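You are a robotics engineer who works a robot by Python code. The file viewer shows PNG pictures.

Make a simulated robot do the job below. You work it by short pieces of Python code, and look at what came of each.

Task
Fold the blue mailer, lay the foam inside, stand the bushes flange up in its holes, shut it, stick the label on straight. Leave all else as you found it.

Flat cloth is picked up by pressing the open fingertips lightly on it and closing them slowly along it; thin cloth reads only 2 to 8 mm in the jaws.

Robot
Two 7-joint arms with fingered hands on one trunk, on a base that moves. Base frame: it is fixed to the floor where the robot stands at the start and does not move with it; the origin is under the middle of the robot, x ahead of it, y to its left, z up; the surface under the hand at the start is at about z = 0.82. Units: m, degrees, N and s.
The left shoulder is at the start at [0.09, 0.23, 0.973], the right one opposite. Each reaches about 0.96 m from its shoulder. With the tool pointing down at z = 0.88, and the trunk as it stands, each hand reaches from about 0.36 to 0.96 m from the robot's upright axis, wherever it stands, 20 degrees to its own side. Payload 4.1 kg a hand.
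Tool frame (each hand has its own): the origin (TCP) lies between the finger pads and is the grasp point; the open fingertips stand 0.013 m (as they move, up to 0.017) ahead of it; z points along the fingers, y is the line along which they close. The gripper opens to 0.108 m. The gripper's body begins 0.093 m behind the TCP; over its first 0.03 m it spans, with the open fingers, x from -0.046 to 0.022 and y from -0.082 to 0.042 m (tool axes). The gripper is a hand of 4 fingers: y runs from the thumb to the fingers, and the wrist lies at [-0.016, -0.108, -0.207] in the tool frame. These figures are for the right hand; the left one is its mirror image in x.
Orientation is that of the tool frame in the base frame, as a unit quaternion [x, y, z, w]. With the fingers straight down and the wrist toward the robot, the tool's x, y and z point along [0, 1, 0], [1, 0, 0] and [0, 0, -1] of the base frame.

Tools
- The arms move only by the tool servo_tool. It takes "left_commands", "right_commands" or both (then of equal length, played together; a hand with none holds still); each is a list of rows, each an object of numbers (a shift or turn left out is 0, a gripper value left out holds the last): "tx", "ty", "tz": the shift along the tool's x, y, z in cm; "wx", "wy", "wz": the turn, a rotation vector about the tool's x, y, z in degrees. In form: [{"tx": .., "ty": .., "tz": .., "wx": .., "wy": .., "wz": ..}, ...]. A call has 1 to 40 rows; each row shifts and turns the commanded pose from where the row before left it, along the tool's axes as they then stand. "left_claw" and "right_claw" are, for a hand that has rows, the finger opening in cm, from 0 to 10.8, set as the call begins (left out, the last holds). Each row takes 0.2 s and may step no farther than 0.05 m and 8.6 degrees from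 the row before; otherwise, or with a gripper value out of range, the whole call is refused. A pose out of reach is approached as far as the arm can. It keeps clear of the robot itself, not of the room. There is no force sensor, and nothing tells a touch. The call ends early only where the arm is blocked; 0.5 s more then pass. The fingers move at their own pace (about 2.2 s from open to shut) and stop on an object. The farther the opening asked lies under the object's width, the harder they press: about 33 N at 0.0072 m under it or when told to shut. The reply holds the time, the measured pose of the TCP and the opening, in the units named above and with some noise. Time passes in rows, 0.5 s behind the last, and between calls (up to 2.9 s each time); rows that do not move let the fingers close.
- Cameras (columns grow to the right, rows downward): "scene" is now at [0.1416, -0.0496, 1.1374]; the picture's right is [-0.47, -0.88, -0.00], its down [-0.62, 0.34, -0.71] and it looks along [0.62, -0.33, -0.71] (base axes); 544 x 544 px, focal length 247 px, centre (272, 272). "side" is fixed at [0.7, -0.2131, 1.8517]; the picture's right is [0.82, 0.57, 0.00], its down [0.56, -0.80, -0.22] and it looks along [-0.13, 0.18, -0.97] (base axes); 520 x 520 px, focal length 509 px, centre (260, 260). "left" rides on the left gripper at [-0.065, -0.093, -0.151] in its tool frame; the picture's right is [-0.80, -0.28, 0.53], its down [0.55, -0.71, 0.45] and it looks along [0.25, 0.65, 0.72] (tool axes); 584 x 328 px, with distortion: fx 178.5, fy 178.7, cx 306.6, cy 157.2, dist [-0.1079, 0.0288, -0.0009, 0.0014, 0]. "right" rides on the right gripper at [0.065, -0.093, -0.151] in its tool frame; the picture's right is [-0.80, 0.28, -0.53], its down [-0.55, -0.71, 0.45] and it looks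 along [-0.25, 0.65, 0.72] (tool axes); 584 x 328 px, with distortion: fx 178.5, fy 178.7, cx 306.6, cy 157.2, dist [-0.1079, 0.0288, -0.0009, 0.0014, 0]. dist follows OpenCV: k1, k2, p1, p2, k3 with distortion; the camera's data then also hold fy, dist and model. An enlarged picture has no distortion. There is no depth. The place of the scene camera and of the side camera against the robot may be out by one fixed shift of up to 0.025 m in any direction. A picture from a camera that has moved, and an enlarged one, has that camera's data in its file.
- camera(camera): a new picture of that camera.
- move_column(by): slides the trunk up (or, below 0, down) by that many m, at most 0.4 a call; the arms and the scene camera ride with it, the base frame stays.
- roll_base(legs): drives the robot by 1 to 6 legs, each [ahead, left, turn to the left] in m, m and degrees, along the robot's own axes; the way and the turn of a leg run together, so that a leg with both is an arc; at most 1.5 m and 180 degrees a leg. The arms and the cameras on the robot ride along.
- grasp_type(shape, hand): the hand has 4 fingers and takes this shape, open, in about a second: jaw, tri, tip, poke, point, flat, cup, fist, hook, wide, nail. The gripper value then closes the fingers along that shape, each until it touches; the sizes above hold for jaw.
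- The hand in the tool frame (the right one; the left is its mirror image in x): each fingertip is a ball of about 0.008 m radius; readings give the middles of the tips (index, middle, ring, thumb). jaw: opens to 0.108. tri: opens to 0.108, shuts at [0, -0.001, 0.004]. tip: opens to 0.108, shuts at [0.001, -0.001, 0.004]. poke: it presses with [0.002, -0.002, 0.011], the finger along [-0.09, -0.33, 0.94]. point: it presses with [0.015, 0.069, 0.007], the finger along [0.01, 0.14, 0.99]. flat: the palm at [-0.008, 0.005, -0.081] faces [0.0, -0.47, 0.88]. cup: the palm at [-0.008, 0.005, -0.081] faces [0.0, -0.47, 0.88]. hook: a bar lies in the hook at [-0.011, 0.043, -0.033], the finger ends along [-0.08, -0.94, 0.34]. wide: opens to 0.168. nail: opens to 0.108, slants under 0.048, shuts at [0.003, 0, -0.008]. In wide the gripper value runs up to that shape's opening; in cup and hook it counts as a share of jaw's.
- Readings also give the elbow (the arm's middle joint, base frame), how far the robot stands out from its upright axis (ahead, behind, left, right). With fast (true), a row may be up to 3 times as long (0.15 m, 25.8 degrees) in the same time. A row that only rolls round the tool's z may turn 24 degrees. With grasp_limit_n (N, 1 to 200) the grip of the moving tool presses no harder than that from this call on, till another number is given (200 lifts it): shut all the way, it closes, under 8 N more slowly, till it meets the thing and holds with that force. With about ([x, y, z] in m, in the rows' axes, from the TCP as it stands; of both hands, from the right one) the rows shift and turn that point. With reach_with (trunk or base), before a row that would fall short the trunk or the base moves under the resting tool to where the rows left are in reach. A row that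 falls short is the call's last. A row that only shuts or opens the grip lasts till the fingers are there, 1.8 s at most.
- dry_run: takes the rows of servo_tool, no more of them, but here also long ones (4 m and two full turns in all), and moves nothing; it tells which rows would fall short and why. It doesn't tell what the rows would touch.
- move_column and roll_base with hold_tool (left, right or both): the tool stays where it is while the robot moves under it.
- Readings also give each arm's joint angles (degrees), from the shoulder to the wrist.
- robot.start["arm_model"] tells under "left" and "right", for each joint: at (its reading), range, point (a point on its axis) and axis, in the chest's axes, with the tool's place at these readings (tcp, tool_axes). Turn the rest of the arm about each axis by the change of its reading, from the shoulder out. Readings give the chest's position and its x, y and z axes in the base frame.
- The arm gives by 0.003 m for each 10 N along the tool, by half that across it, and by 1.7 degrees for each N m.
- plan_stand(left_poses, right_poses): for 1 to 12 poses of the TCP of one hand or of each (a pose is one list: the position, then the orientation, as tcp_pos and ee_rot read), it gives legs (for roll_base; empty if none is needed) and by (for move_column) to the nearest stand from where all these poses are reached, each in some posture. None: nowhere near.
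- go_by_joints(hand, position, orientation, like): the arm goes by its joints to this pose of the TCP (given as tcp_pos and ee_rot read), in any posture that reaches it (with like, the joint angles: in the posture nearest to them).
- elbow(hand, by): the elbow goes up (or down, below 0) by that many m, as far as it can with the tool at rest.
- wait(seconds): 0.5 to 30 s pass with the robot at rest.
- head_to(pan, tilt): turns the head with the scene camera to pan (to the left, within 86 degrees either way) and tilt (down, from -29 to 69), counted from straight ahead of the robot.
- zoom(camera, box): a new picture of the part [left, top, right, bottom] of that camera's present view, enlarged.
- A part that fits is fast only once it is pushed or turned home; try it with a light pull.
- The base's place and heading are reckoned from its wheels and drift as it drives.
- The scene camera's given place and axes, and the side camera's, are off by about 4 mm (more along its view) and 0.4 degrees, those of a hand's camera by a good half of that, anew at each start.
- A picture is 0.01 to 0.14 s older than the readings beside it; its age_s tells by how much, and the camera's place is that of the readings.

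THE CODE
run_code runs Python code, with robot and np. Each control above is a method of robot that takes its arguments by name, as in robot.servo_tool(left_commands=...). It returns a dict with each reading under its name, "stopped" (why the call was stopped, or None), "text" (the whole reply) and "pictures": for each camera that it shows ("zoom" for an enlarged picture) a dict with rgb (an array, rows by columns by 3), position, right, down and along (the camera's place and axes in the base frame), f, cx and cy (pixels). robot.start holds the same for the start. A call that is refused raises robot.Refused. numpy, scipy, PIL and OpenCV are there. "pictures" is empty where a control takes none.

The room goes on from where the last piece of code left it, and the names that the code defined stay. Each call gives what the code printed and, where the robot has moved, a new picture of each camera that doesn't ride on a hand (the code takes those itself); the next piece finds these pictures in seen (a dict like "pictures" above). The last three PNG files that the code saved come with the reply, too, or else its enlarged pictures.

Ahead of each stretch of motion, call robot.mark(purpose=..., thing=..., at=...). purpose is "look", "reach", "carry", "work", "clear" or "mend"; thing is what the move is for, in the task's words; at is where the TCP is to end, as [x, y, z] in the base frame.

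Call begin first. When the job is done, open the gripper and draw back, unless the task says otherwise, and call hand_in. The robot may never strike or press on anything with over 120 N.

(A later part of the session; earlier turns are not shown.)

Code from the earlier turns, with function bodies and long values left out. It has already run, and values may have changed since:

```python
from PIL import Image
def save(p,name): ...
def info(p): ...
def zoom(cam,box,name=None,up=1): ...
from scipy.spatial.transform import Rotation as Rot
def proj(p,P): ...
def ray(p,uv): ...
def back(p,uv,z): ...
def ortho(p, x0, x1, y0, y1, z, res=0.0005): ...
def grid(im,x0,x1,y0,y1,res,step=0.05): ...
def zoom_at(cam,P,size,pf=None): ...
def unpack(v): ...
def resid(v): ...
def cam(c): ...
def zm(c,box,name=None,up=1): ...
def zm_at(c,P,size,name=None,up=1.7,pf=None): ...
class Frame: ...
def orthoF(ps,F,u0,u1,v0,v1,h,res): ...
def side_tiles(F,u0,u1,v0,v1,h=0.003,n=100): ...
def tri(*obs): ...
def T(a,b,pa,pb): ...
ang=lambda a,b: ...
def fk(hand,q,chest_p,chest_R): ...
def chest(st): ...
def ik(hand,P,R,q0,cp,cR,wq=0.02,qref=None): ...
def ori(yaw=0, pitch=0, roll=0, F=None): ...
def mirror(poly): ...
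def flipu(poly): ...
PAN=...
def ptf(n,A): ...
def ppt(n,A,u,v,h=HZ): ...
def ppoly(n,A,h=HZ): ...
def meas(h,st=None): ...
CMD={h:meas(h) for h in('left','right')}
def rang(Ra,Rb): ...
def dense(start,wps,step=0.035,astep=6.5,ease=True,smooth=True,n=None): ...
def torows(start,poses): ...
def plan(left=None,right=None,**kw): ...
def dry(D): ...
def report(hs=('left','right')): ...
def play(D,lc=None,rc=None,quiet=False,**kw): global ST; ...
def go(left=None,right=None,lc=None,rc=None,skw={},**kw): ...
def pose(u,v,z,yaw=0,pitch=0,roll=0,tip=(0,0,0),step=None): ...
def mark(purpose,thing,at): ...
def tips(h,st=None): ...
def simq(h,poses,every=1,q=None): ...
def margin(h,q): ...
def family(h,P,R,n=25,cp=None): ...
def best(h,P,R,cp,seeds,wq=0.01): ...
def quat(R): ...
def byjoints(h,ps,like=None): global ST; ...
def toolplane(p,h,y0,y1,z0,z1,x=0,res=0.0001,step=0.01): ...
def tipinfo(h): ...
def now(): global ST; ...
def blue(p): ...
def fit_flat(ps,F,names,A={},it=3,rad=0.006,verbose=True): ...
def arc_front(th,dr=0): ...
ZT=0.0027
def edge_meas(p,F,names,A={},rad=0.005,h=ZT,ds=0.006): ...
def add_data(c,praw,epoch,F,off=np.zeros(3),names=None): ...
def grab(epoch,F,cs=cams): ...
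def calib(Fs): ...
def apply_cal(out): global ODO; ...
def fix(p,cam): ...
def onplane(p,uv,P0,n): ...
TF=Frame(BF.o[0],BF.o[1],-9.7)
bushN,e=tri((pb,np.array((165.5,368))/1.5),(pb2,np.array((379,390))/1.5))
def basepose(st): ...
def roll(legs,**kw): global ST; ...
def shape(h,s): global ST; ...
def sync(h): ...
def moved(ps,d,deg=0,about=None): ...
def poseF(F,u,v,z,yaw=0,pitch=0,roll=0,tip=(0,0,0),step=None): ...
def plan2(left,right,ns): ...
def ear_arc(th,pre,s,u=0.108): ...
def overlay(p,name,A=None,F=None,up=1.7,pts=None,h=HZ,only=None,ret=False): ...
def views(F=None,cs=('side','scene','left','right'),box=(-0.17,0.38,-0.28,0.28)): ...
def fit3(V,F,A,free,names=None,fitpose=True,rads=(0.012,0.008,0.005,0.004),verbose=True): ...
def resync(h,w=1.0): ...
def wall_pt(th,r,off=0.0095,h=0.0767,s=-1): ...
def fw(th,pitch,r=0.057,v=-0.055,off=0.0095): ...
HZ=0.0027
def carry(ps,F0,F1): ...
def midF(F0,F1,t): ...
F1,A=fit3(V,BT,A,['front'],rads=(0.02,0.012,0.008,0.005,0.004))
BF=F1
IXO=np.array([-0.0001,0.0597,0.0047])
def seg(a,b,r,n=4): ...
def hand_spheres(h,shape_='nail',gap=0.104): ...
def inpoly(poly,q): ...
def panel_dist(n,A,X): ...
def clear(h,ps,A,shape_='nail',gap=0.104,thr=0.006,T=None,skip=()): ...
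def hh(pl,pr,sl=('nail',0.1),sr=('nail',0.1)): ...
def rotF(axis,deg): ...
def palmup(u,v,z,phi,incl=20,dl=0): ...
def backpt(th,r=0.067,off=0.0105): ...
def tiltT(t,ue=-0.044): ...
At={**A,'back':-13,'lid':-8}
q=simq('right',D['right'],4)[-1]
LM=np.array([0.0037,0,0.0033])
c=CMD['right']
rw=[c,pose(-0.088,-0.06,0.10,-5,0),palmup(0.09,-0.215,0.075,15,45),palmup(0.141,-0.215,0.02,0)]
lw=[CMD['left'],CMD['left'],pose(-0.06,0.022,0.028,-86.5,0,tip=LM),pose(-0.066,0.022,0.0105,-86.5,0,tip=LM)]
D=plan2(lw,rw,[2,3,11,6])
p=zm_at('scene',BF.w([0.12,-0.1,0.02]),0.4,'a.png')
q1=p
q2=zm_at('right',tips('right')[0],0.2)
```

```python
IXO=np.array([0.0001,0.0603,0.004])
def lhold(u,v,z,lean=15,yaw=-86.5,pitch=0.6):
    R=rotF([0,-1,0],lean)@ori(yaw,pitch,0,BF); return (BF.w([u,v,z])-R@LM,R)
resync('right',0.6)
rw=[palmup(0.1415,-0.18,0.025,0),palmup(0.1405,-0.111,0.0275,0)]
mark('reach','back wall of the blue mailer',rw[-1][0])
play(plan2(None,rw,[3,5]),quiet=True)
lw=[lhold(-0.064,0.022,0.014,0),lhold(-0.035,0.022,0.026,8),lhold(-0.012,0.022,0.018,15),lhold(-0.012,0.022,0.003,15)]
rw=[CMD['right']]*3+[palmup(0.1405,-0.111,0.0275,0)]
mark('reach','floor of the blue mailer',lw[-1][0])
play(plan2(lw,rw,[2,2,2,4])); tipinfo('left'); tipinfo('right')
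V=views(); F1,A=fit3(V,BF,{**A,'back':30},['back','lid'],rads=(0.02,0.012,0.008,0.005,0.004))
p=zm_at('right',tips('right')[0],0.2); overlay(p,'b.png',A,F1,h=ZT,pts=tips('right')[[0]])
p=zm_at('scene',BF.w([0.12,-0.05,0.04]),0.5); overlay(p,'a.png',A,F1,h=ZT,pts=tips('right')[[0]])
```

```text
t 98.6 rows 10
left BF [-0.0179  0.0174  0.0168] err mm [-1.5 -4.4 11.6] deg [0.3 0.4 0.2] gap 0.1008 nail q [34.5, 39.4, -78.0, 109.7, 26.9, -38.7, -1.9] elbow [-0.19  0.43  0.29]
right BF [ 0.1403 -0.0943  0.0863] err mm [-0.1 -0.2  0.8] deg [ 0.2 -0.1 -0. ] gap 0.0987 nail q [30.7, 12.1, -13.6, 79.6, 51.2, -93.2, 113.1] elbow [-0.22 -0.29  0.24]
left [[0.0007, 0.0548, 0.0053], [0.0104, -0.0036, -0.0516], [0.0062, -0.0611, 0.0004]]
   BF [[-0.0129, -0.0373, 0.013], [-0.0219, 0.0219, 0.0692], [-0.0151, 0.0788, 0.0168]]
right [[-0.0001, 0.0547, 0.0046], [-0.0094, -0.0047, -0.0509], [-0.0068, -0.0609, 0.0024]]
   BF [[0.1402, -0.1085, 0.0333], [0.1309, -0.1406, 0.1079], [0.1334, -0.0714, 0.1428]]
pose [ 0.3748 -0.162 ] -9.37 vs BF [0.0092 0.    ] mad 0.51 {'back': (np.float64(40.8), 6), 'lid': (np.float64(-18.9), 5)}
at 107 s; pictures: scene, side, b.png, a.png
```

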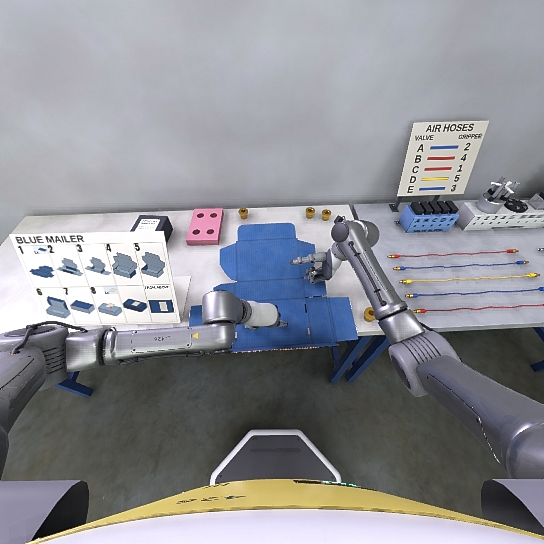

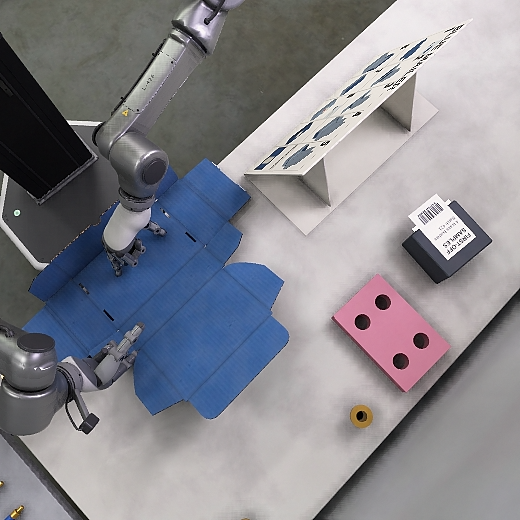

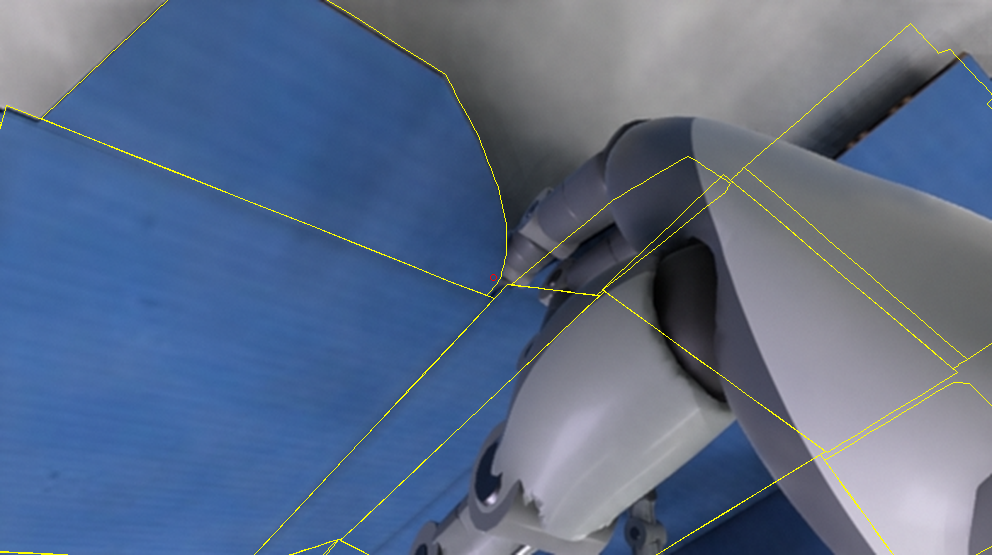

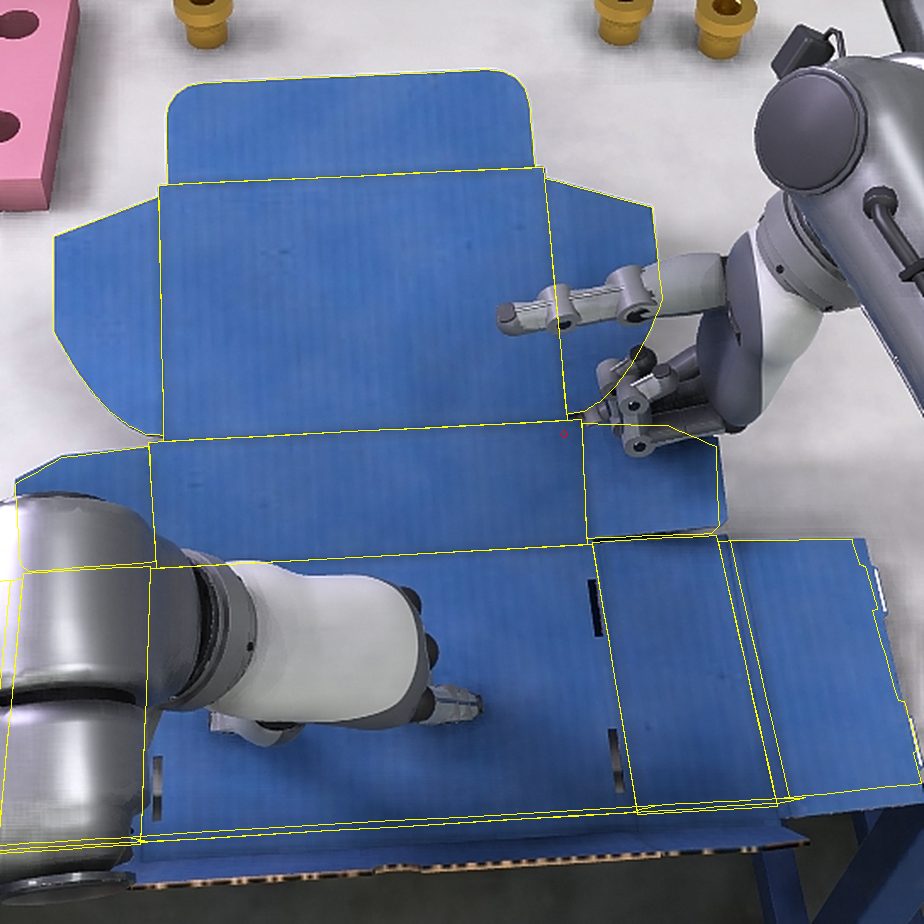

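```python
lw=[lhold(-0.012,0.022,0.026,15),lhold(0.010,0.022,0.03,20),lhold(0.008,0.022,0.016,20),lhold(0.008,0.022,0.003,20)]
mark('mend','floor of the blue mailer',lw[-1][0])
play(plan2(lw,None,[2,2,2,3])); tipinfo('left'); tipinfo('right'); report(['right'])
V=views(); F1,A=fit3(V,BF,{**A,'back':30,'lid':-3},['back','lid'],rads=(0.02,0.012,0.008,0.005,0.004))
p=zm_at('right',tips('right')[0],0.2); overlay(p,'b.png',A,F1,h=ZT,pts=tips('right')[[0]])
p=zm_at('scene',BF.w([0.12,-0.05,0.04]),0.5); overlay(p,'a.png',A,F1,h=ZT,pts=tips('right')[[0]])
```

```text
t 110.1 rows 9
left BF [0.0057 0.0201 0.0135] err mm [ 2.3 -1.7  8.7] deg [0.2 0.5 0.4] gap 0.1025 nail q [33.1, 38.4, -76.8, 107.3, 21.7, -37.1, -3.2] elbow [-0.2   0.43  0.29]
left [[0.0004, 0.0578, 0.0041], [0.0104, -0.0036, -0.0516], [0.0066, -0.0581, 0.0036]]
   BF [[0.0103, -0.0376, 0.0113], [-0.0029, 0.0246, 0.0654], [0.0103, 0.0784, 0.0109]]
right [[0.0005, 0.0586, 0.0039], [-0.0094, -0.0047, -0.0509], [-0.0068, -0.0609, 0.0024]]
   BF [[0.1397, -0.1095, 0.0294], [0.13, -0.1397, 0.1076], [0.1326, -0.0705, 0.1424]]
right BF [ 0.1393 -0.0934  0.0859] err mm [-1.1  0.8  0.4] deg [ 0.2 -0.1  0.1] gap 0.0997 nail q [30.6, 12.0, -13.5, 79.8, 51.3, -93.2, 113.2] elbow [-0.22 -0.29  0.24]
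pose [ 0.3637 -0.1578] -8.59 vs BF [-0.0025  0.0022] mad 0.78 {'back': (np.float64(34.3), 1), 'lid': (np.float64(-2.8), 3)}
at 119 s; pictures: scene, side, b.png, a.png
```

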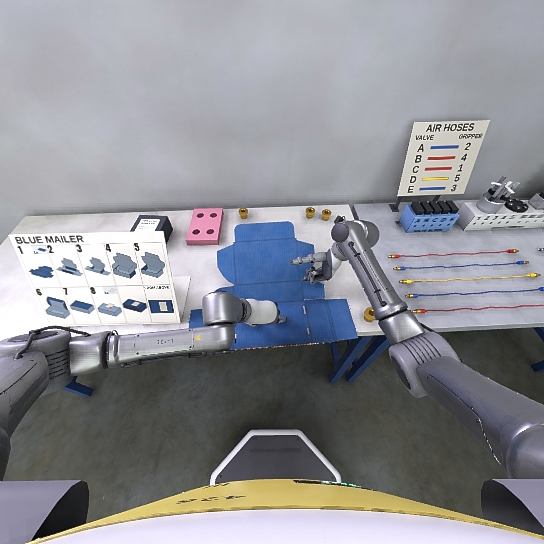

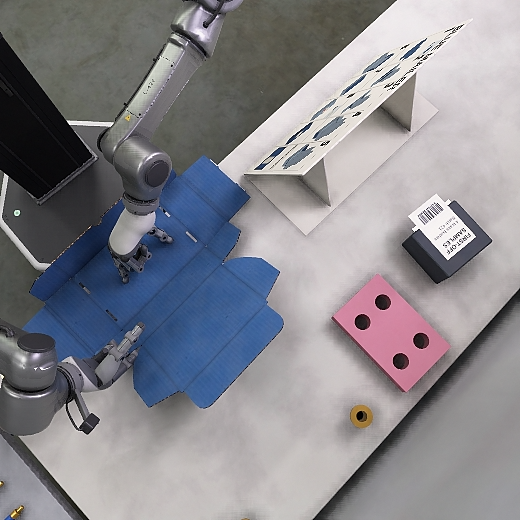

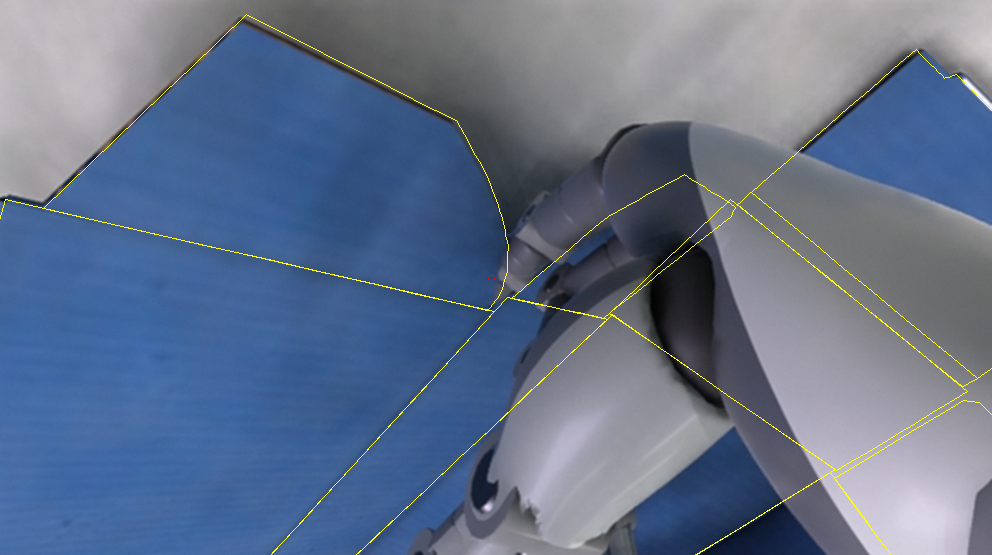

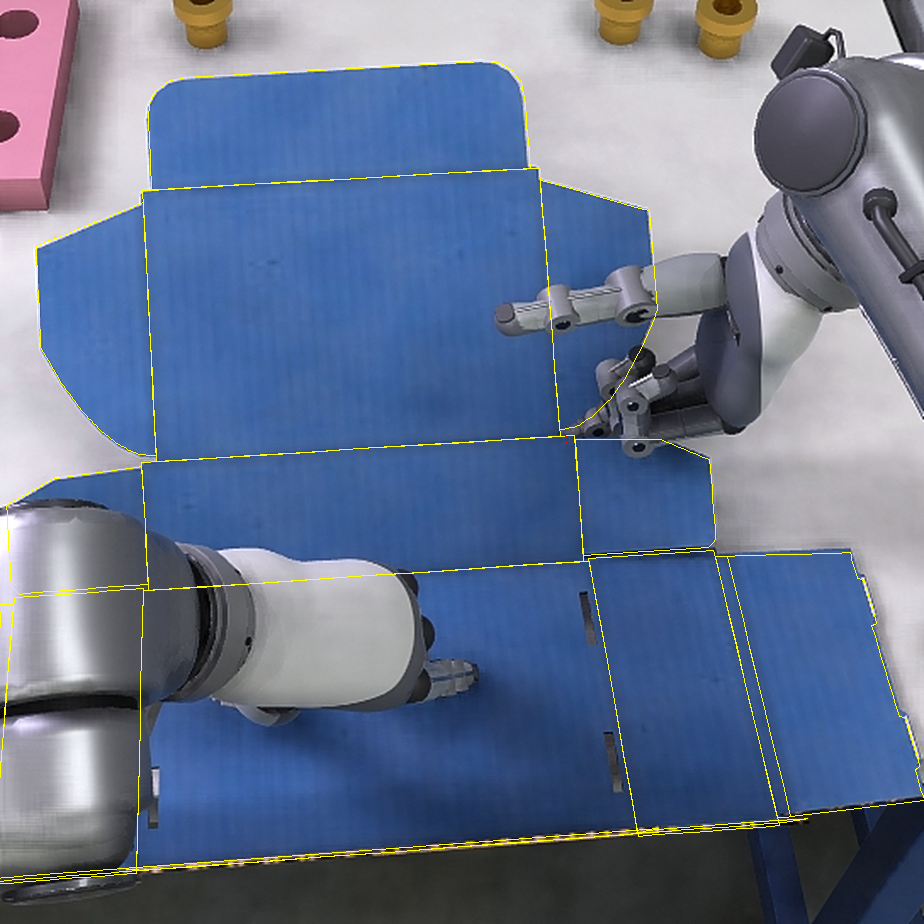

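```python
BF=F1; print(BF.l(tips('right'))[0],BF.l(tips('left'))[[0,3]])
def bw(th,v=-0.107,r=0.064):
    u,z=backpt(th,r); return palmup(u,v,z,max(0,0.55*th-14),11,th*0.08)
ths=(40,58,78,98,116,132)
for th in ths:
    Ai={**A,'back':th,'lid':-2 if th<112 else (112-th)}; print(th,clear('right',bw(th),Ai,thr=0.003),clear('left',CMD['left'],Ai,thr=0.003,skip=('floor',)),hh(CMD['left'],bw(th)))
D=plan2(None,[bw(t) for t in ths],[2,3,3,3,3,3]); o=dry(D)
```

```text
[ 0.1393 -0.1153  0.0294] [[ 0.0118 -0.0402  0.0113]
 [ 0.0147  0.0759  0.0109]]
40 [('index', 'back', -2), ('index', 'eBR', -5), ('index', 'lid', 1), ('index', 'dR', 2)] [('index', 'table', -5), ('thumb', 'table', -7)] 116
58 [('index', 'back', -1), ('index', 'eBR', -2), ('index', 'lid', 1), ('index', 'dR', 2)] [('index', 'table', -5), ('thumb', 'table', -7)] 96
78 [('index', 'back', -1), ('index', 'eBR', -2), ('index', 'lid', 1), ('index', 'dR', 2)] [('index', 'table', -5), ('thumb', 'table', -7)] 75
98 [('index', 'back', -1), ('index', 'eBR', -1), ('index', 'lid', 1), ('index', 'dR', 1)] [('index', 'table', -5), ('thumb', 'table', -7)] 62
116 [('index', 'back', 0), ('index', 'eBR', 0), ('index', 'lid', 1), ('index', 'dR', 2), ('curled', 'dR', 2)] [('index', 'table', -5), ('thumb', 'table', -7), ('wrist', 'lid', -4), ('wrist', 'tuck', -3), ('wrist', 'dL', -3)] 58
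132 [('index', 'back', 0), ('index', 'eBR', 1), ('index', 'lid', 1), ('index', 'dR', 0)] [('index', 'table', -5), ('thumb', 'table', -7), ('curled', 'lid', -3), ('palm', 'lid', -11), ('wrist', 'lid', -16), ('wrist', 'tuck', -17), ('wrist', 'dL', -14)] 57
every row is in reach
right fingertips at the last pose, as now bent (base frame): [[0.385, -0.266, 0.88], [0.317, -0.294, 0.914], [0.301, -0.302, 0.903], [0.289, -0.223, 0.928]]
at 121 s; pictures: scene, side
```

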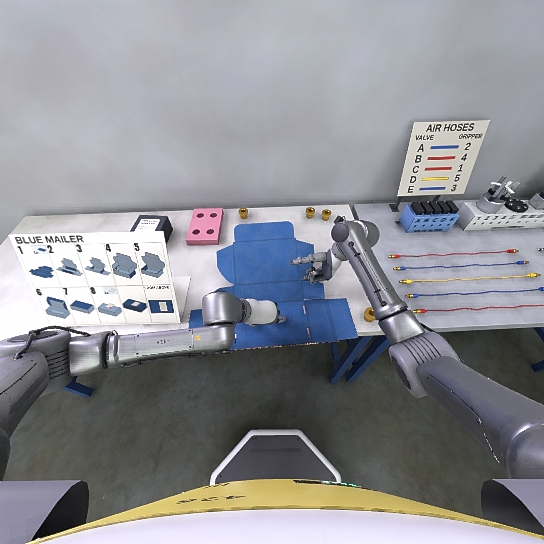

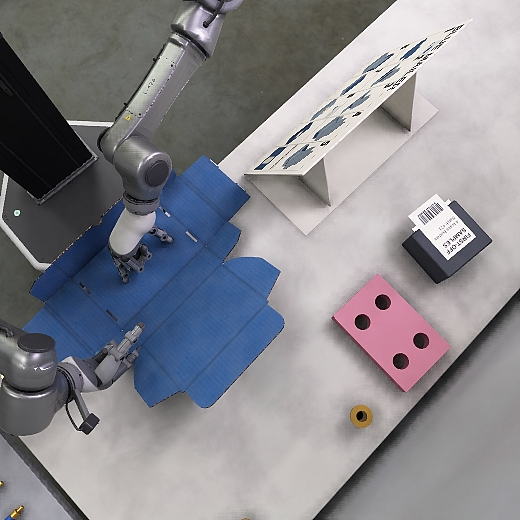

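```python
rw=[bw(t) for t in(40,58,78,95,108)]
mark('work','back wall of the blue mailer',rw[-1][0])
play(plan2(None,rw,[2,3,3,2,2])); tipinfo('right'); report(['left'])
V=views(); F1,A=fit3(V,BF,{**A,'back':105,'lid':0},['back','lid'],rads=(0.02,0.012,0.008,0.005,0.004))
p=zm_at('right',tips('right')[0],0.2); overlay(p,'b.png',A,F1,h=ZT,pts=tips('right')[[0]])
p=zm_at('side',BF.w([0.03,0.0,0.1]),0.55); overlay(p,'a.png',A,F1,h=ZT,pts=tips('right')[[0]])
```

```text
t 124.5 rows 12
right BF [ 0.0242 -0.0929  0.1076] err mm [0.  0.3 0.4] deg [-0.3  0.2 -0.2] gap 0.0996 nail q [-0.2, 13.2, -17.7, 114.9, 38.1, -63.9, 86.4] elbow [-0.43 -0.3   0.17]
right [[0.0013, 0.0506, 0.0061], [-0.0094, -0.0047, -0.0509], [-0.0068, -0.0609, 0.0024]]
   BF [[0.0614, -0.1019, 0.074], [0.0071, -0.1408, 0.1183], [-0.0229, -0.0733, 0.1416]]
left BF [0.0064 0.0178 0.0109] err mm [-0.  -1.6  6.1] deg [0.8 0.2 0.4] gap 0.1025 nail q [33.1, 38.2, -76.9, 107.1, 21.7, -37.9, -2.9] elbow [-0.18  0.43  0.29]
pose [ 0.3597 -0.156 ] -10.28 vs BF [-0.0041  0.0011] mad 0.8 {'back': (np.float64(108.2), 38), 'lid': (np.float64(-7.1), 9)}
at 133 s; pictures: scene, side, b.png, a.png
```

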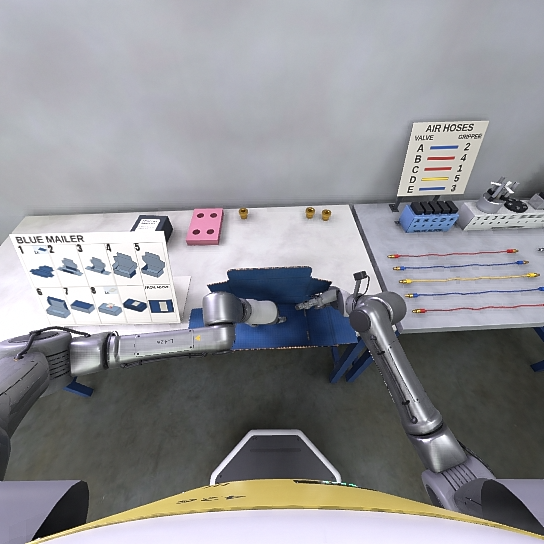

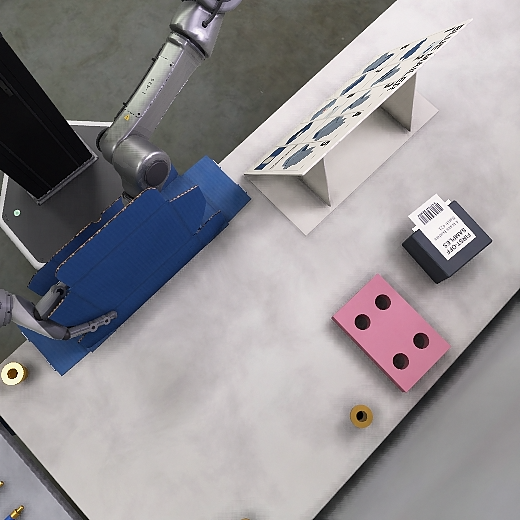

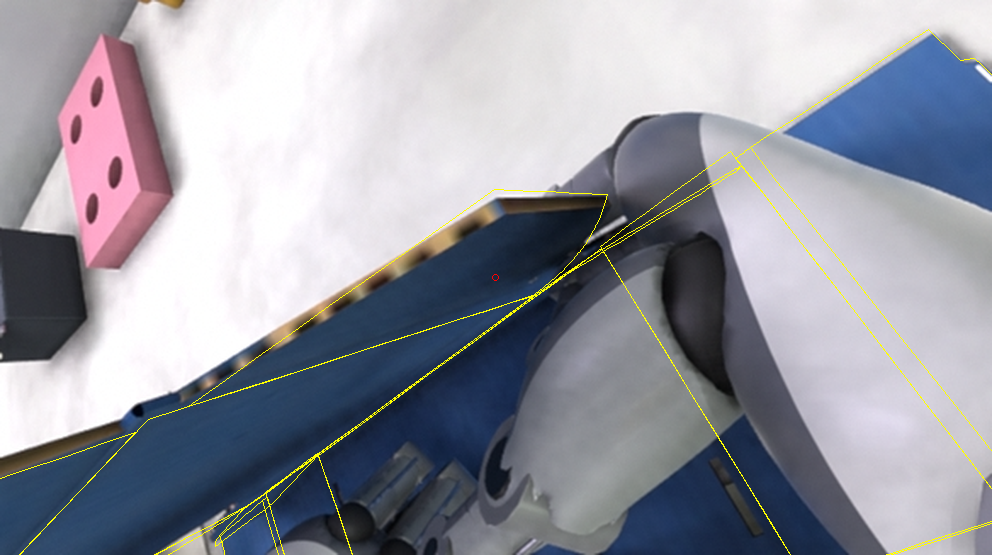

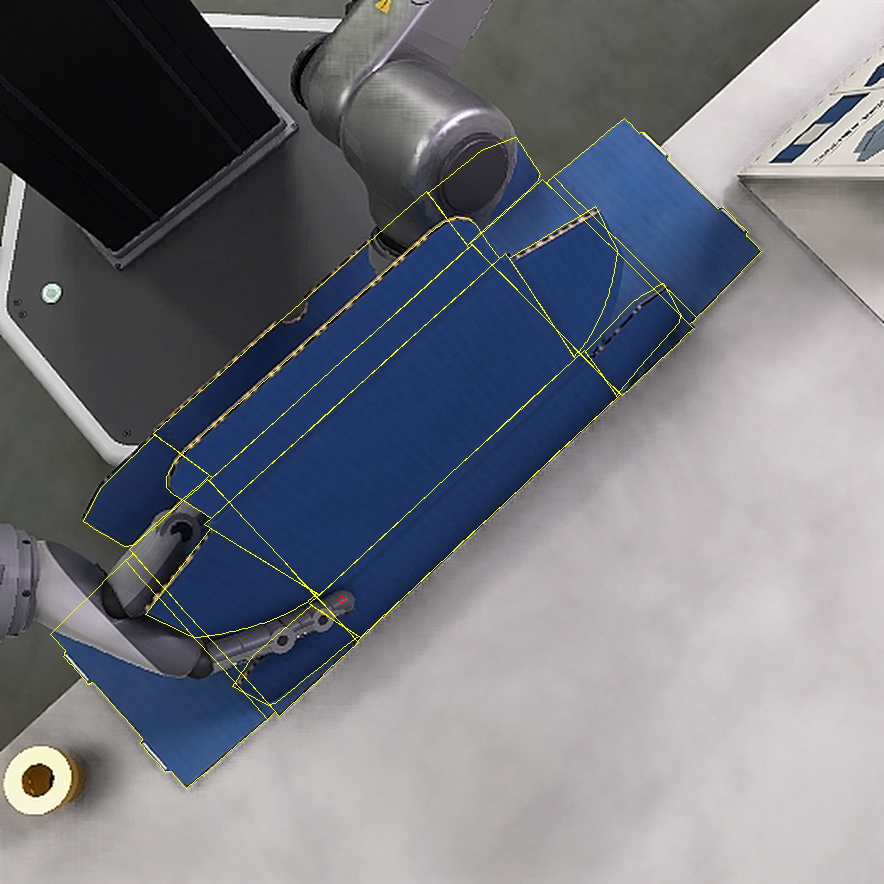

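```python
BF=F1
ims=[]
pf=cam('side')
for i in range(3):
    p=zm_at('side',tips('right')[0]+BF.d([0,-0.035,0]),0.13,pf=pf); ims.append(np.asarray(p['rgb']).astype('uint8'))
Image.fromarray(np.hstack(ims)).save('a.png')
p=zm_at('scene',BF.w([0.0,0.0,0.12]),0.4,'b.png')
save(cam('left'),'c.png')
```

```text
at 138 s; pictures: a.png, b.png, c.png
```

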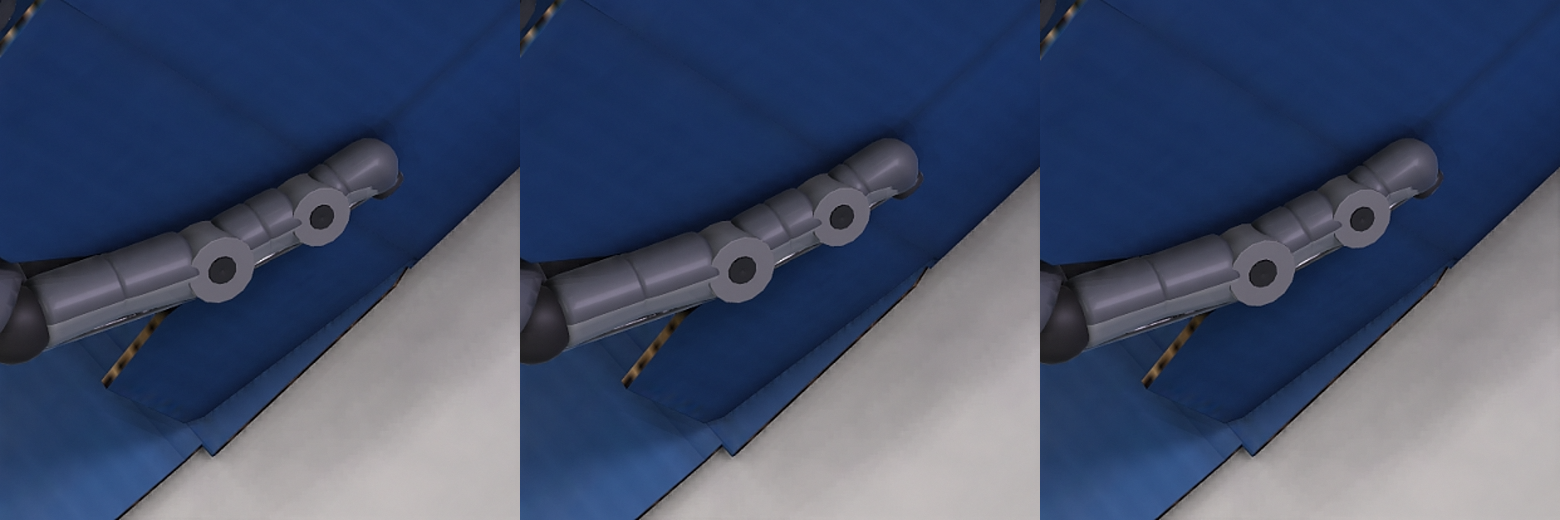

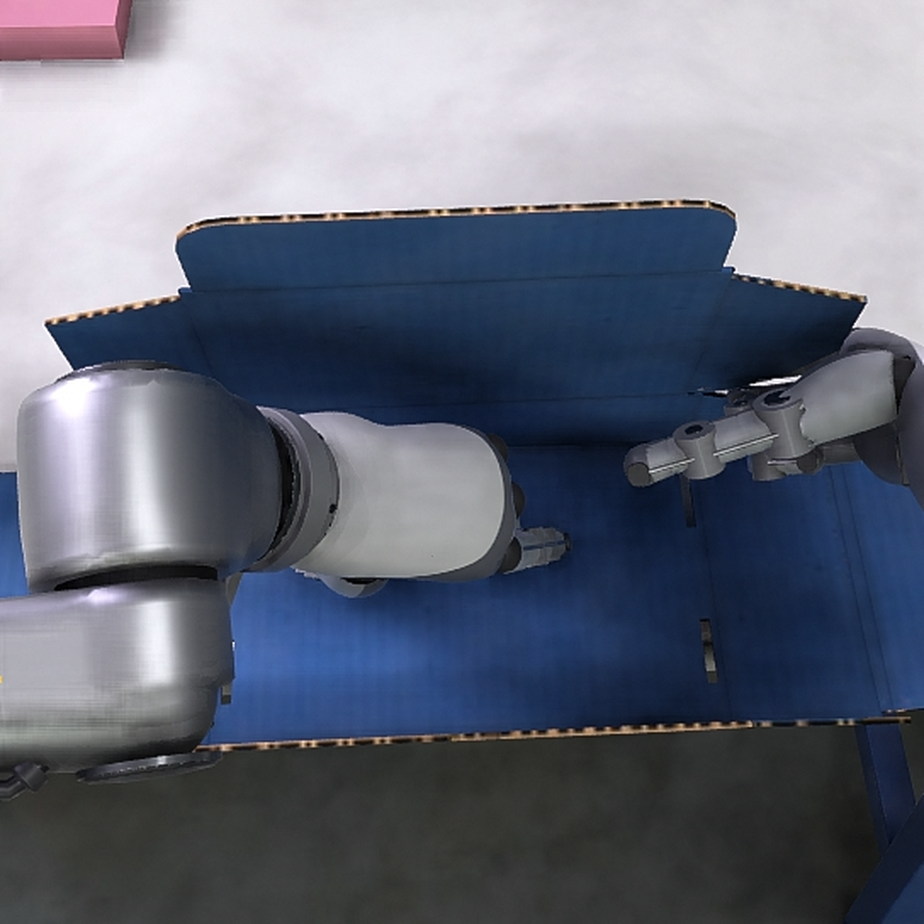

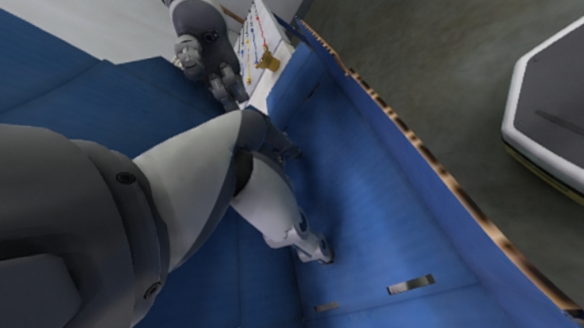

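```python
P,R=CMD['left']; c0=P+R@LM
def leanL(deg,dz=0): 
    Rr=rotF([0,-1,0],deg); return (c0+Rr@(P-c0)+[0,0,dz],Rr@R)
lw=[leanL(6),leanL(12,-0.001)]; rw=[bw(114,r=0.063),bw(126,r=0.061)]
print(clear('left',lw[-1],{**A,'back':130,'lid':-25},thr=0.004,skip=('floor',)))
D=plan2(lw,rw,[2,3]); o=dry(D)
if 'fall short' not in o['text']:
    mark('work','back wall of the blue mailer',rw[-1][0]); play(D); tipinfo('right'); tipinfo('left')
    V=views(); F1,A=fit3(V,BF,{**A,'back':126,'lid':-15},['back','lid','dL'],rads=(0.02,0.012,0.008,0.005,0.004))
    p=zm_at('side',BF.w([0.03,0.0,0.1]),0.55); overlay(p,'a.png',A,F1,h=ZT,pts=tips('right')[[0]])
```

```text
[('index', 'table', -6), ('thumb', 'table', -8)]
every row is in reach
left fingertips at the last pose, as now bent (base frame): [[0.366, -0.2, 0.823], [0.354, -0.131, 0.871], [0.364, -0.129, 0.887], [0.387, -0.083, 0.821]]
right fingertips at the last pose, as now bent (base frame): [[0.384, -0.266, 0.882], [0.318, -0.293, 0.919], [0.302, -0.3, 0.909], [0.294, -0.221, 0.935]]
t 141.9 rows 5
left BF [0.0063 0.0175 0.0113] err mm [-3.4 -1.2  8.5] deg [1.1 0.6 0.8] gap 0.1022 nail q [23.8, 35.5, -72.4, 106.4, 2.6, -37.3, -4.4] elbow [-0.25  0.42  0.25]
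right BF [ 0.0016 -0.0927  0.0932] err mm [1.6 0.9 2.8] deg [-0.1  0.3 -0.9] gap 0.099 nail q [-7.4, 13.3, -19.6, 116.2, 36.5, -51.5, 76.3] elbow [-0.46 -0.32  0.17]
right [[0.0026, 0.0505, 0.0058], [-0.0094, -0.0047, -0.0509], [-0.0068, -0.0609, 0.0024]]
   BF [[0.0452, -0.1012, 0.0683], [-0.0156, -0.1409, 0.1019], [-0.0514, -0.074, 0.1177]]
left [[0.0012, 0.0614, 0.002], [0.0104, -0.0036, -0.0516], [0.0075, -0.0591, 0.0021]]
   BF [[0.0114, -0.0438, 0.0114], [-0.0129, 0.021, 0.0603], [0.0109, 0.0769, 0.0125]]
pose [ 0.3564 -0.1548] -11.48 vs BF [-0.0035  0.0006] mad 0.95 {'back': (np.float64(116.9), 40), 'lid': (np.float64(6.4), 2), 'dL': (np.float64(1.7), 2)}
at 150 s; pictures: scene, side, a.png
```

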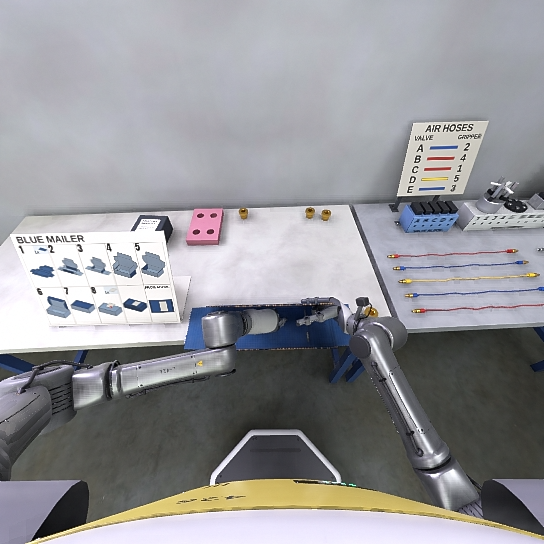

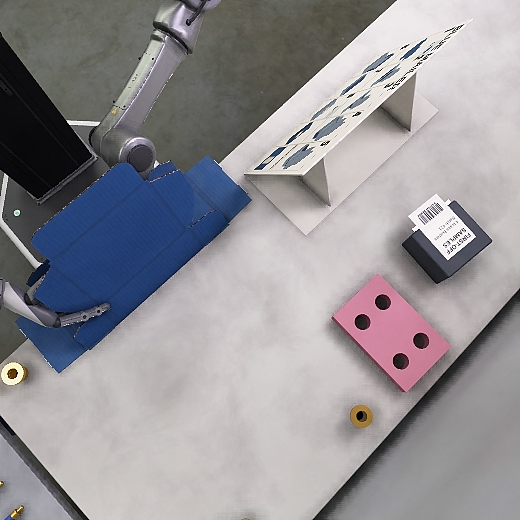

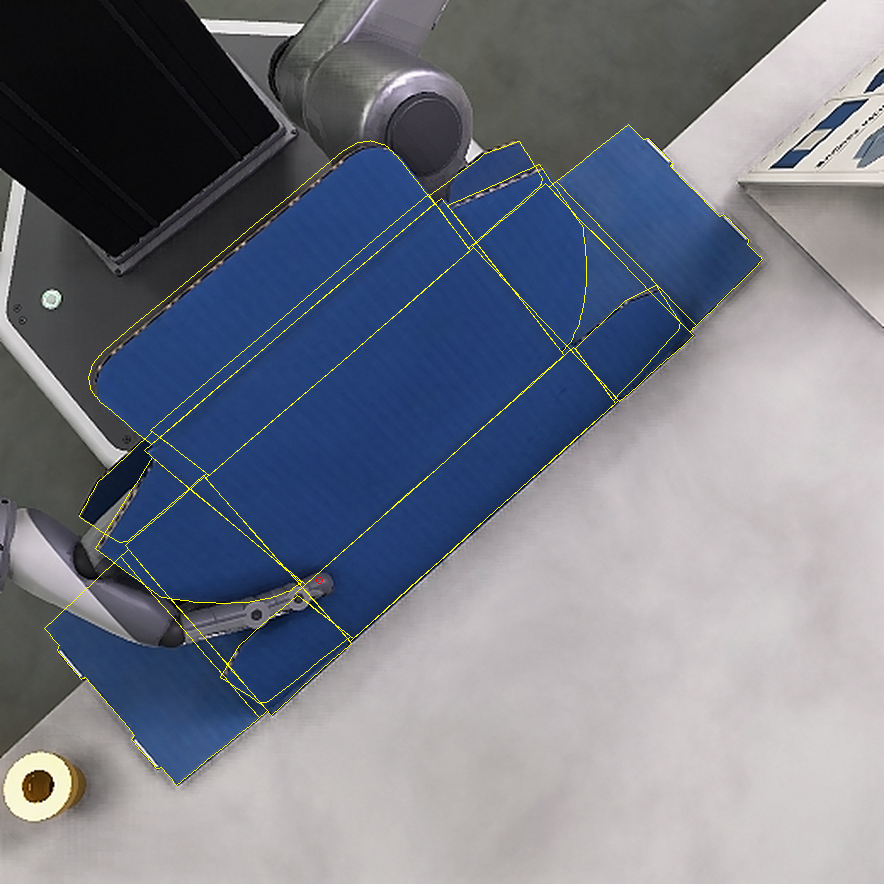

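```python
BF=F1
P,R=CMD['right']; h0=BF.w([0.0767,-0.1,HZ]); tp=tips('right')[0]
def swing(deg):
    Rr=rotF([0,-1,0],deg); Rh=rotF([0,-1,0],deg*0.4); cmdtip=P+R@IXO; d=Rr@(tp-h0)+h0-tp
    return (cmdtip+d+[0,0,0.003]-Rh@R@IXO,Rh@R)
rw=[swing(12)]
mark('work','back wall of the blue mailer',rw[-1][0]); play(plan2(None,rw,[3])); tipinfo('right'); report(['left'])
p=zm_at('side',BF.w([0.03,0.0,0.1]),0.55); p['B']=blue(p); pc=zm('scene',[170,240,390,400]); pc['B']=blue(pc)
F1,A=fit3([p,pc],BF,{**A,'back':130,'lid':-8,'dL':0},['back','lid'],rads=(0.012,0.008,0.005,0.004)); overlay(p,'a.png',A,F1,h=ZT,pts=tips('right')[[0]])
t=F1.l(tips('right')[0]); rr=np.hypot(t[0]-0.0767,t[2]-HZ); print('angle from fingertip',np.degrees(np.arctan2(t[2]-HZ,t[0]-0.0767)+np.arcsin(0.0105/rr)),rr,t)
```

```text
t 151.3 rows 3
right BF [-0.01   -0.0933  0.0843] err mm [0.2 0.9 2. ] deg [-0.1  0.1 -0.3] gap 0.0998 nail q [-11.0, 13.4, -20.7, 116.3, 36.9, -45.1, 71.2] elbow [-0.48 -0.32  0.17]
right [[0.0011, 0.0548, 0.0057], [-0.0094, -0.0047, -0.0509], [-0.0068, -0.0609, 0.0024]]
   BF [[0.0384, -0.1024, 0.0595], [-0.0269, -0.1418, 0.0918], [-0.065, -0.0756, 0.1048]]
left BF [0.01   0.0164 0.011 ] err mm [-2.8 -1.8  8.2] deg [1.1 1.  0.6] gap 0.1026 nail q [23.4, 35.4, -72.3, 106.2, 2.1, -36.8, -4.4] elbow [-0.25  0.41  0.25]
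pose [ 0.3552 -0.1538] -12.51 vs BF [-0.0014  0.0008] mad 0.4 {'back': (np.float64(132.1), 61), 'lid': (np.float64(-11.6), 0)}
angle from fingertip 130.77369102565538 0.06675660056868532 [ 0.0416 -0.1025  0.0595]
at 153 s; pictures: scene, side, a.png
```

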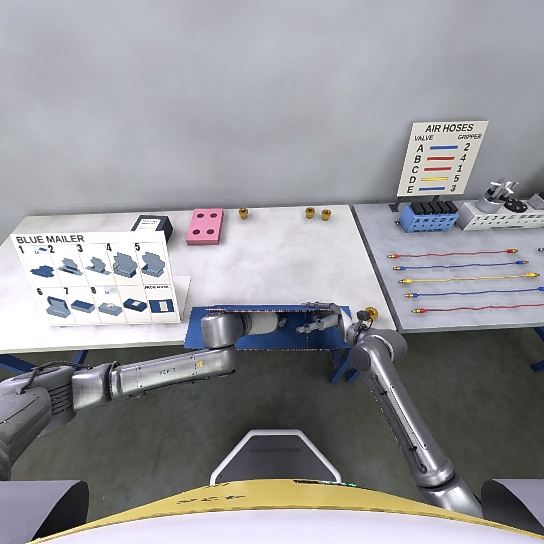

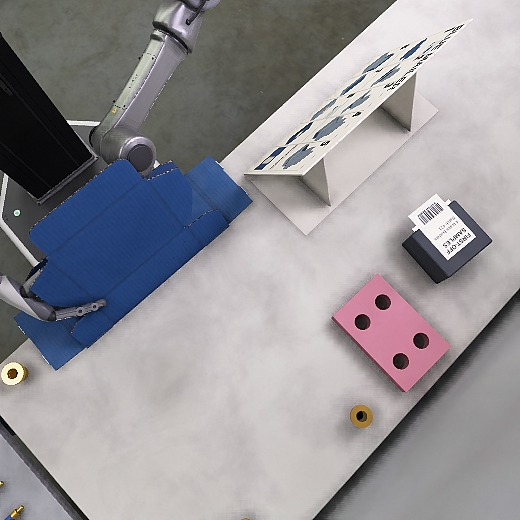

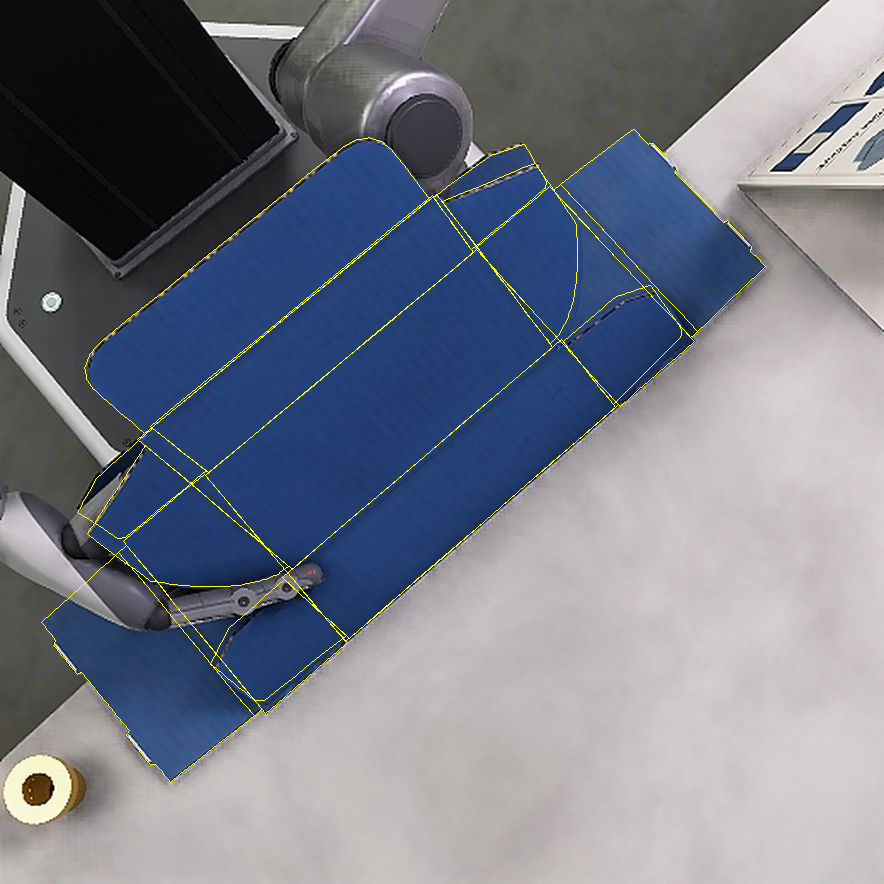

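```python
BF=F1; A['lid']=-5
ST=robot.wait(seconds=3)
rw=[bw(115,r=0.066),bw(90,r=0.066),bw(70,r=0.066),bw(56,r=0.066,v=-0.111)]
lw=[leanL(6,0.002),leanL(0,0.002),leanL(-5,0.002),leanL(-5,0.002)] if False else None
mark('work','back wall of the blue mailer',rw[-1][0]); play(plan2(None,rw,[2,3,2,2])); tipinfo('right'); report(['left'])
V=views(); F1,A=fit3(V,BF,{**A,'back':70,'lid':-5},['back','lid','front'],rads=(0.03,0.02,0.012,0.008,0.005,0.004))
p=zm_at('side',BF.w([0.05,0.0,0.1]),0.55); overlay(p,'a.png',A,F1,h=ZT,pts=tips('right')[[0]])
p=zm_at('right',tips('right')[0],0.2); overlay(p,'b.png',A,F1,h=ZT,pts=tips('right')[[0]])
```

```text
t 160.8 rows 9
right BF [ 0.1044 -0.0996  0.1075] err mm [-0.5 -0.6 -0.6] deg [-0.1  0.1  0. ] gap 0.1051 nail q [15.8, 13.1, -13.1, 101.2, 47.3, -84.2, 108.7] elbow [-0.28 -0.33  0.19]
right [[0.0001, 0.0614, 0.0032], [-0.01, -0.0043, -0.0509], [-0.0068, -0.0609, 0.0024]]
   BF [[0.1221, -0.1128, 0.0501], [0.0907, -0.1477, 0.1218], [0.0808, -0.0812, 0.161]]
left BF [0.0114 0.0155 0.0109] err mm [-2.5 -2.2  8.1] deg [1.1 0.5 0.5] gap 0.102 nail q [23.5, 35.4, -72.3, 106.3, 2.4, -37.0, -4.4] elbow [-0.26  0.41  0.25]
pose [ 0.3542 -0.1538] -12.9 vs BF [-0.001  -0.0003] mad 0.63 {'back': (np.float64(65.6), 2), 'lid': (np.float64(-0.7), 5), 'front': (np.float64(71.6), 78)}
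at 161 s; pictures: scene, side, a.png, b.png
```

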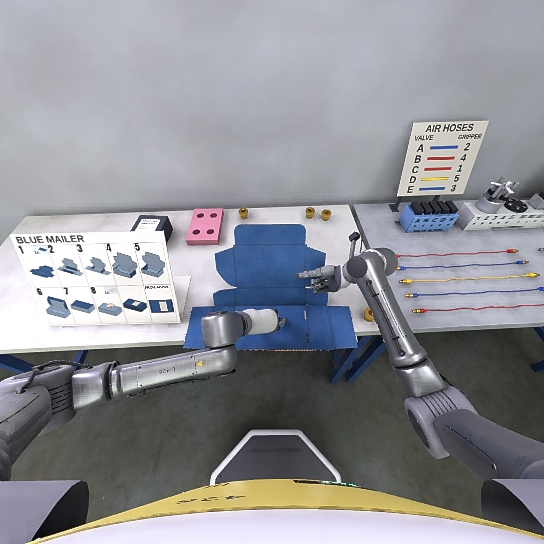

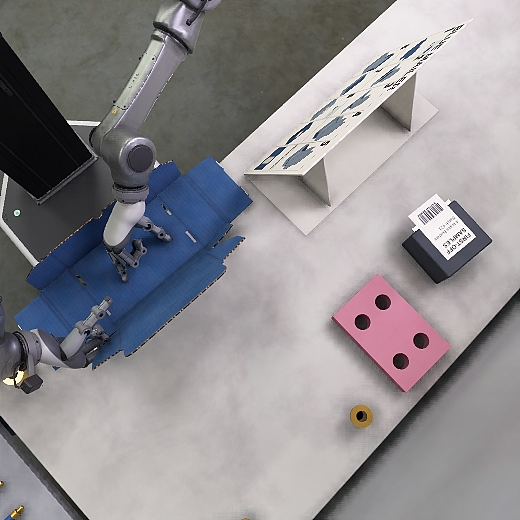

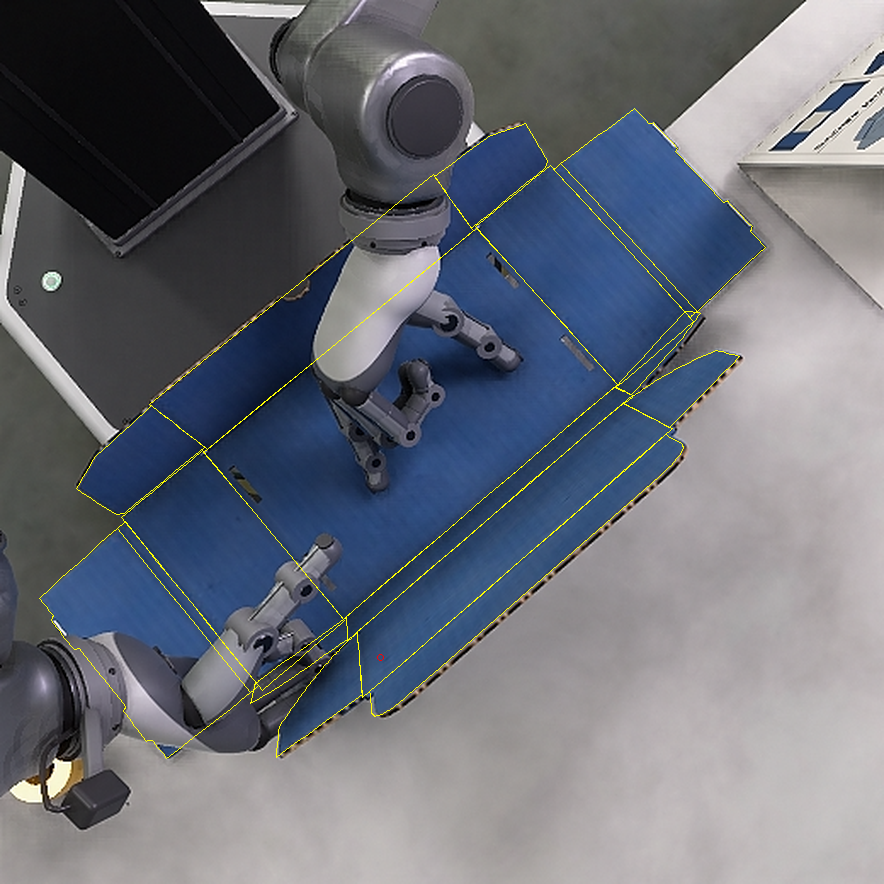

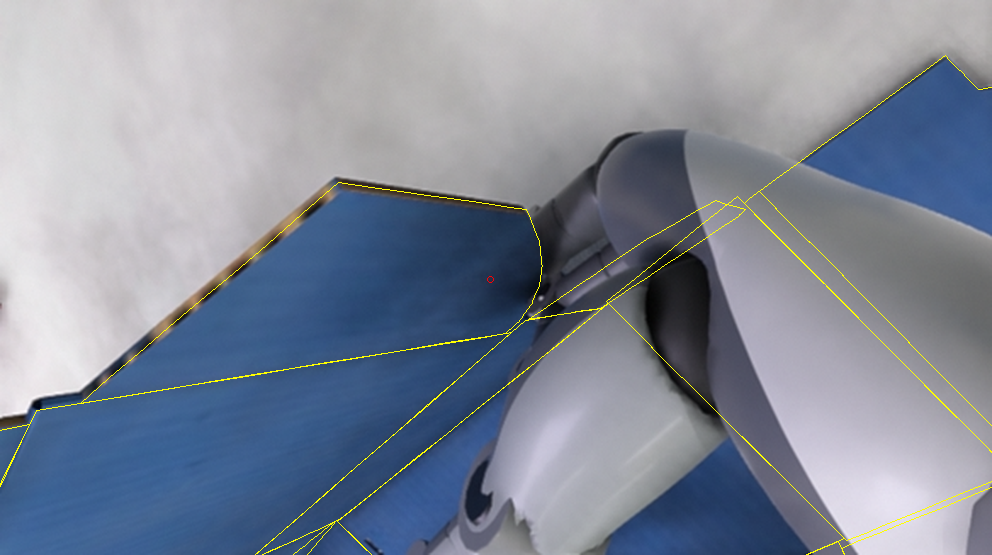

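```python
BF=F1; A.update(back=65.5,lid=-0.5,front=70.5,eBR=5,eBL=6,eFL=0,eFR=0)
print('table edge u at v=-0.26,0,0.26',[round(float(np.interp(-0.18,TF.l(BF.w([[-0.2,v,0],[0.2,v,0]]))[:,0],[-0.2,0.2])),4) for v in(-0.26,0,0.26)],'bush',BF.l(bushN))
def THJ(gap,h='right'):
    t=np.array([np.interp(gap,[0,0.04,0.108],[0.001,-0.001,-0.007]),-(gap/2+0.0078),0.003]); 
    if h=='left': t[0]*=-1
    return t
def ear_pt(n,A,e,l=0.055,h=0.042,off=0.008):
    su=1 if n[1]=='B' else -1; sv=1 if n[2]=='L' else -1
    return ppt(n,{**A,n:e},su*(0.0767+h),sv*(0.118+l),-off)
def rth(P,yaw=-80,pitch=-20,lean=0,gap=0.06,h='right'):
    R=rotF([0,-1,0],lean)@ori(yaw,pitch,0,BF); return (BF.w(P)-R@THJ(gap,h),R)
Lh=lhold(0.015,0.052,0.004,12)
for n in('eBR','eFR'):
    for e in(-15,5,35,65,95,125):
        P=ear_pt(n,A,e); ps=rth(P,-75,-22,(-10 if n=='eBR' else 12)*max(0,1-e/90)); Ai={**A,n:max(e,0)}
        if n=='eFR': Ai['eBR']=65
        print(n,e,P.round(3),clear('right',ps,Ai,'jaw',0.06,0.005),hh(Lh,ps,('nail',0.08),('jaw',0.06)))
```

```text
table edge u at v=-0.26,0,0.26 [-0.0171, -0.0316, -0.0462] bush [ 0.0297 -0.3176  0.0368]
eBR -15 [ 0.116 -0.168  0.031] [('index', 'table', -12), ('middle', 'table', -8), ('ring', 'table', -1), ('wrist', 'dR', 1)] 182
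eBR 5 [ 0.099 -0.174  0.038] [('index', 'table', -3), ('middle', 'table', 0), ('thumb', 'eBR', -5)] 179
eBR 35 [ 0.073 -0.169  0.05 ] [('thumb', 'eBR', -3)] 166
eBR 65 [ 0.053 -0.151  0.06 ] [('thumb', 'eBR', -1)] 143
eBR 95 [ 0.043 -0.124  0.064] [('thumb', 'eBR', 0)] 115
eBR 125 [ 0.048 -0.095  0.062] [('thumb', 'eBR', 1)] 89
eFR -15 [-0.114 -0.168  0.034] [('index', 'iR', 4)] 192
eFR 5 [-0.096 -0.174  0.04 ] [('thumb', 'eFR', -1)] 187
eFR 35 [-0.069 -0.169  0.05 ] [('thumb', 'eFR', 1)] 170
eFR 65 [-0.048 -0.151  0.057] [('thumb', 'eFR', 1)] 146
eFR 95 [-0.038 -0.124  0.061] [('thumb', 'eFR', 0)] 117
eFR 125 [-0.042 -0.095  0.059] [('thumb', 'eFR', -1)] 92
at 161 s; pictures: none, as the robot has not moved
```

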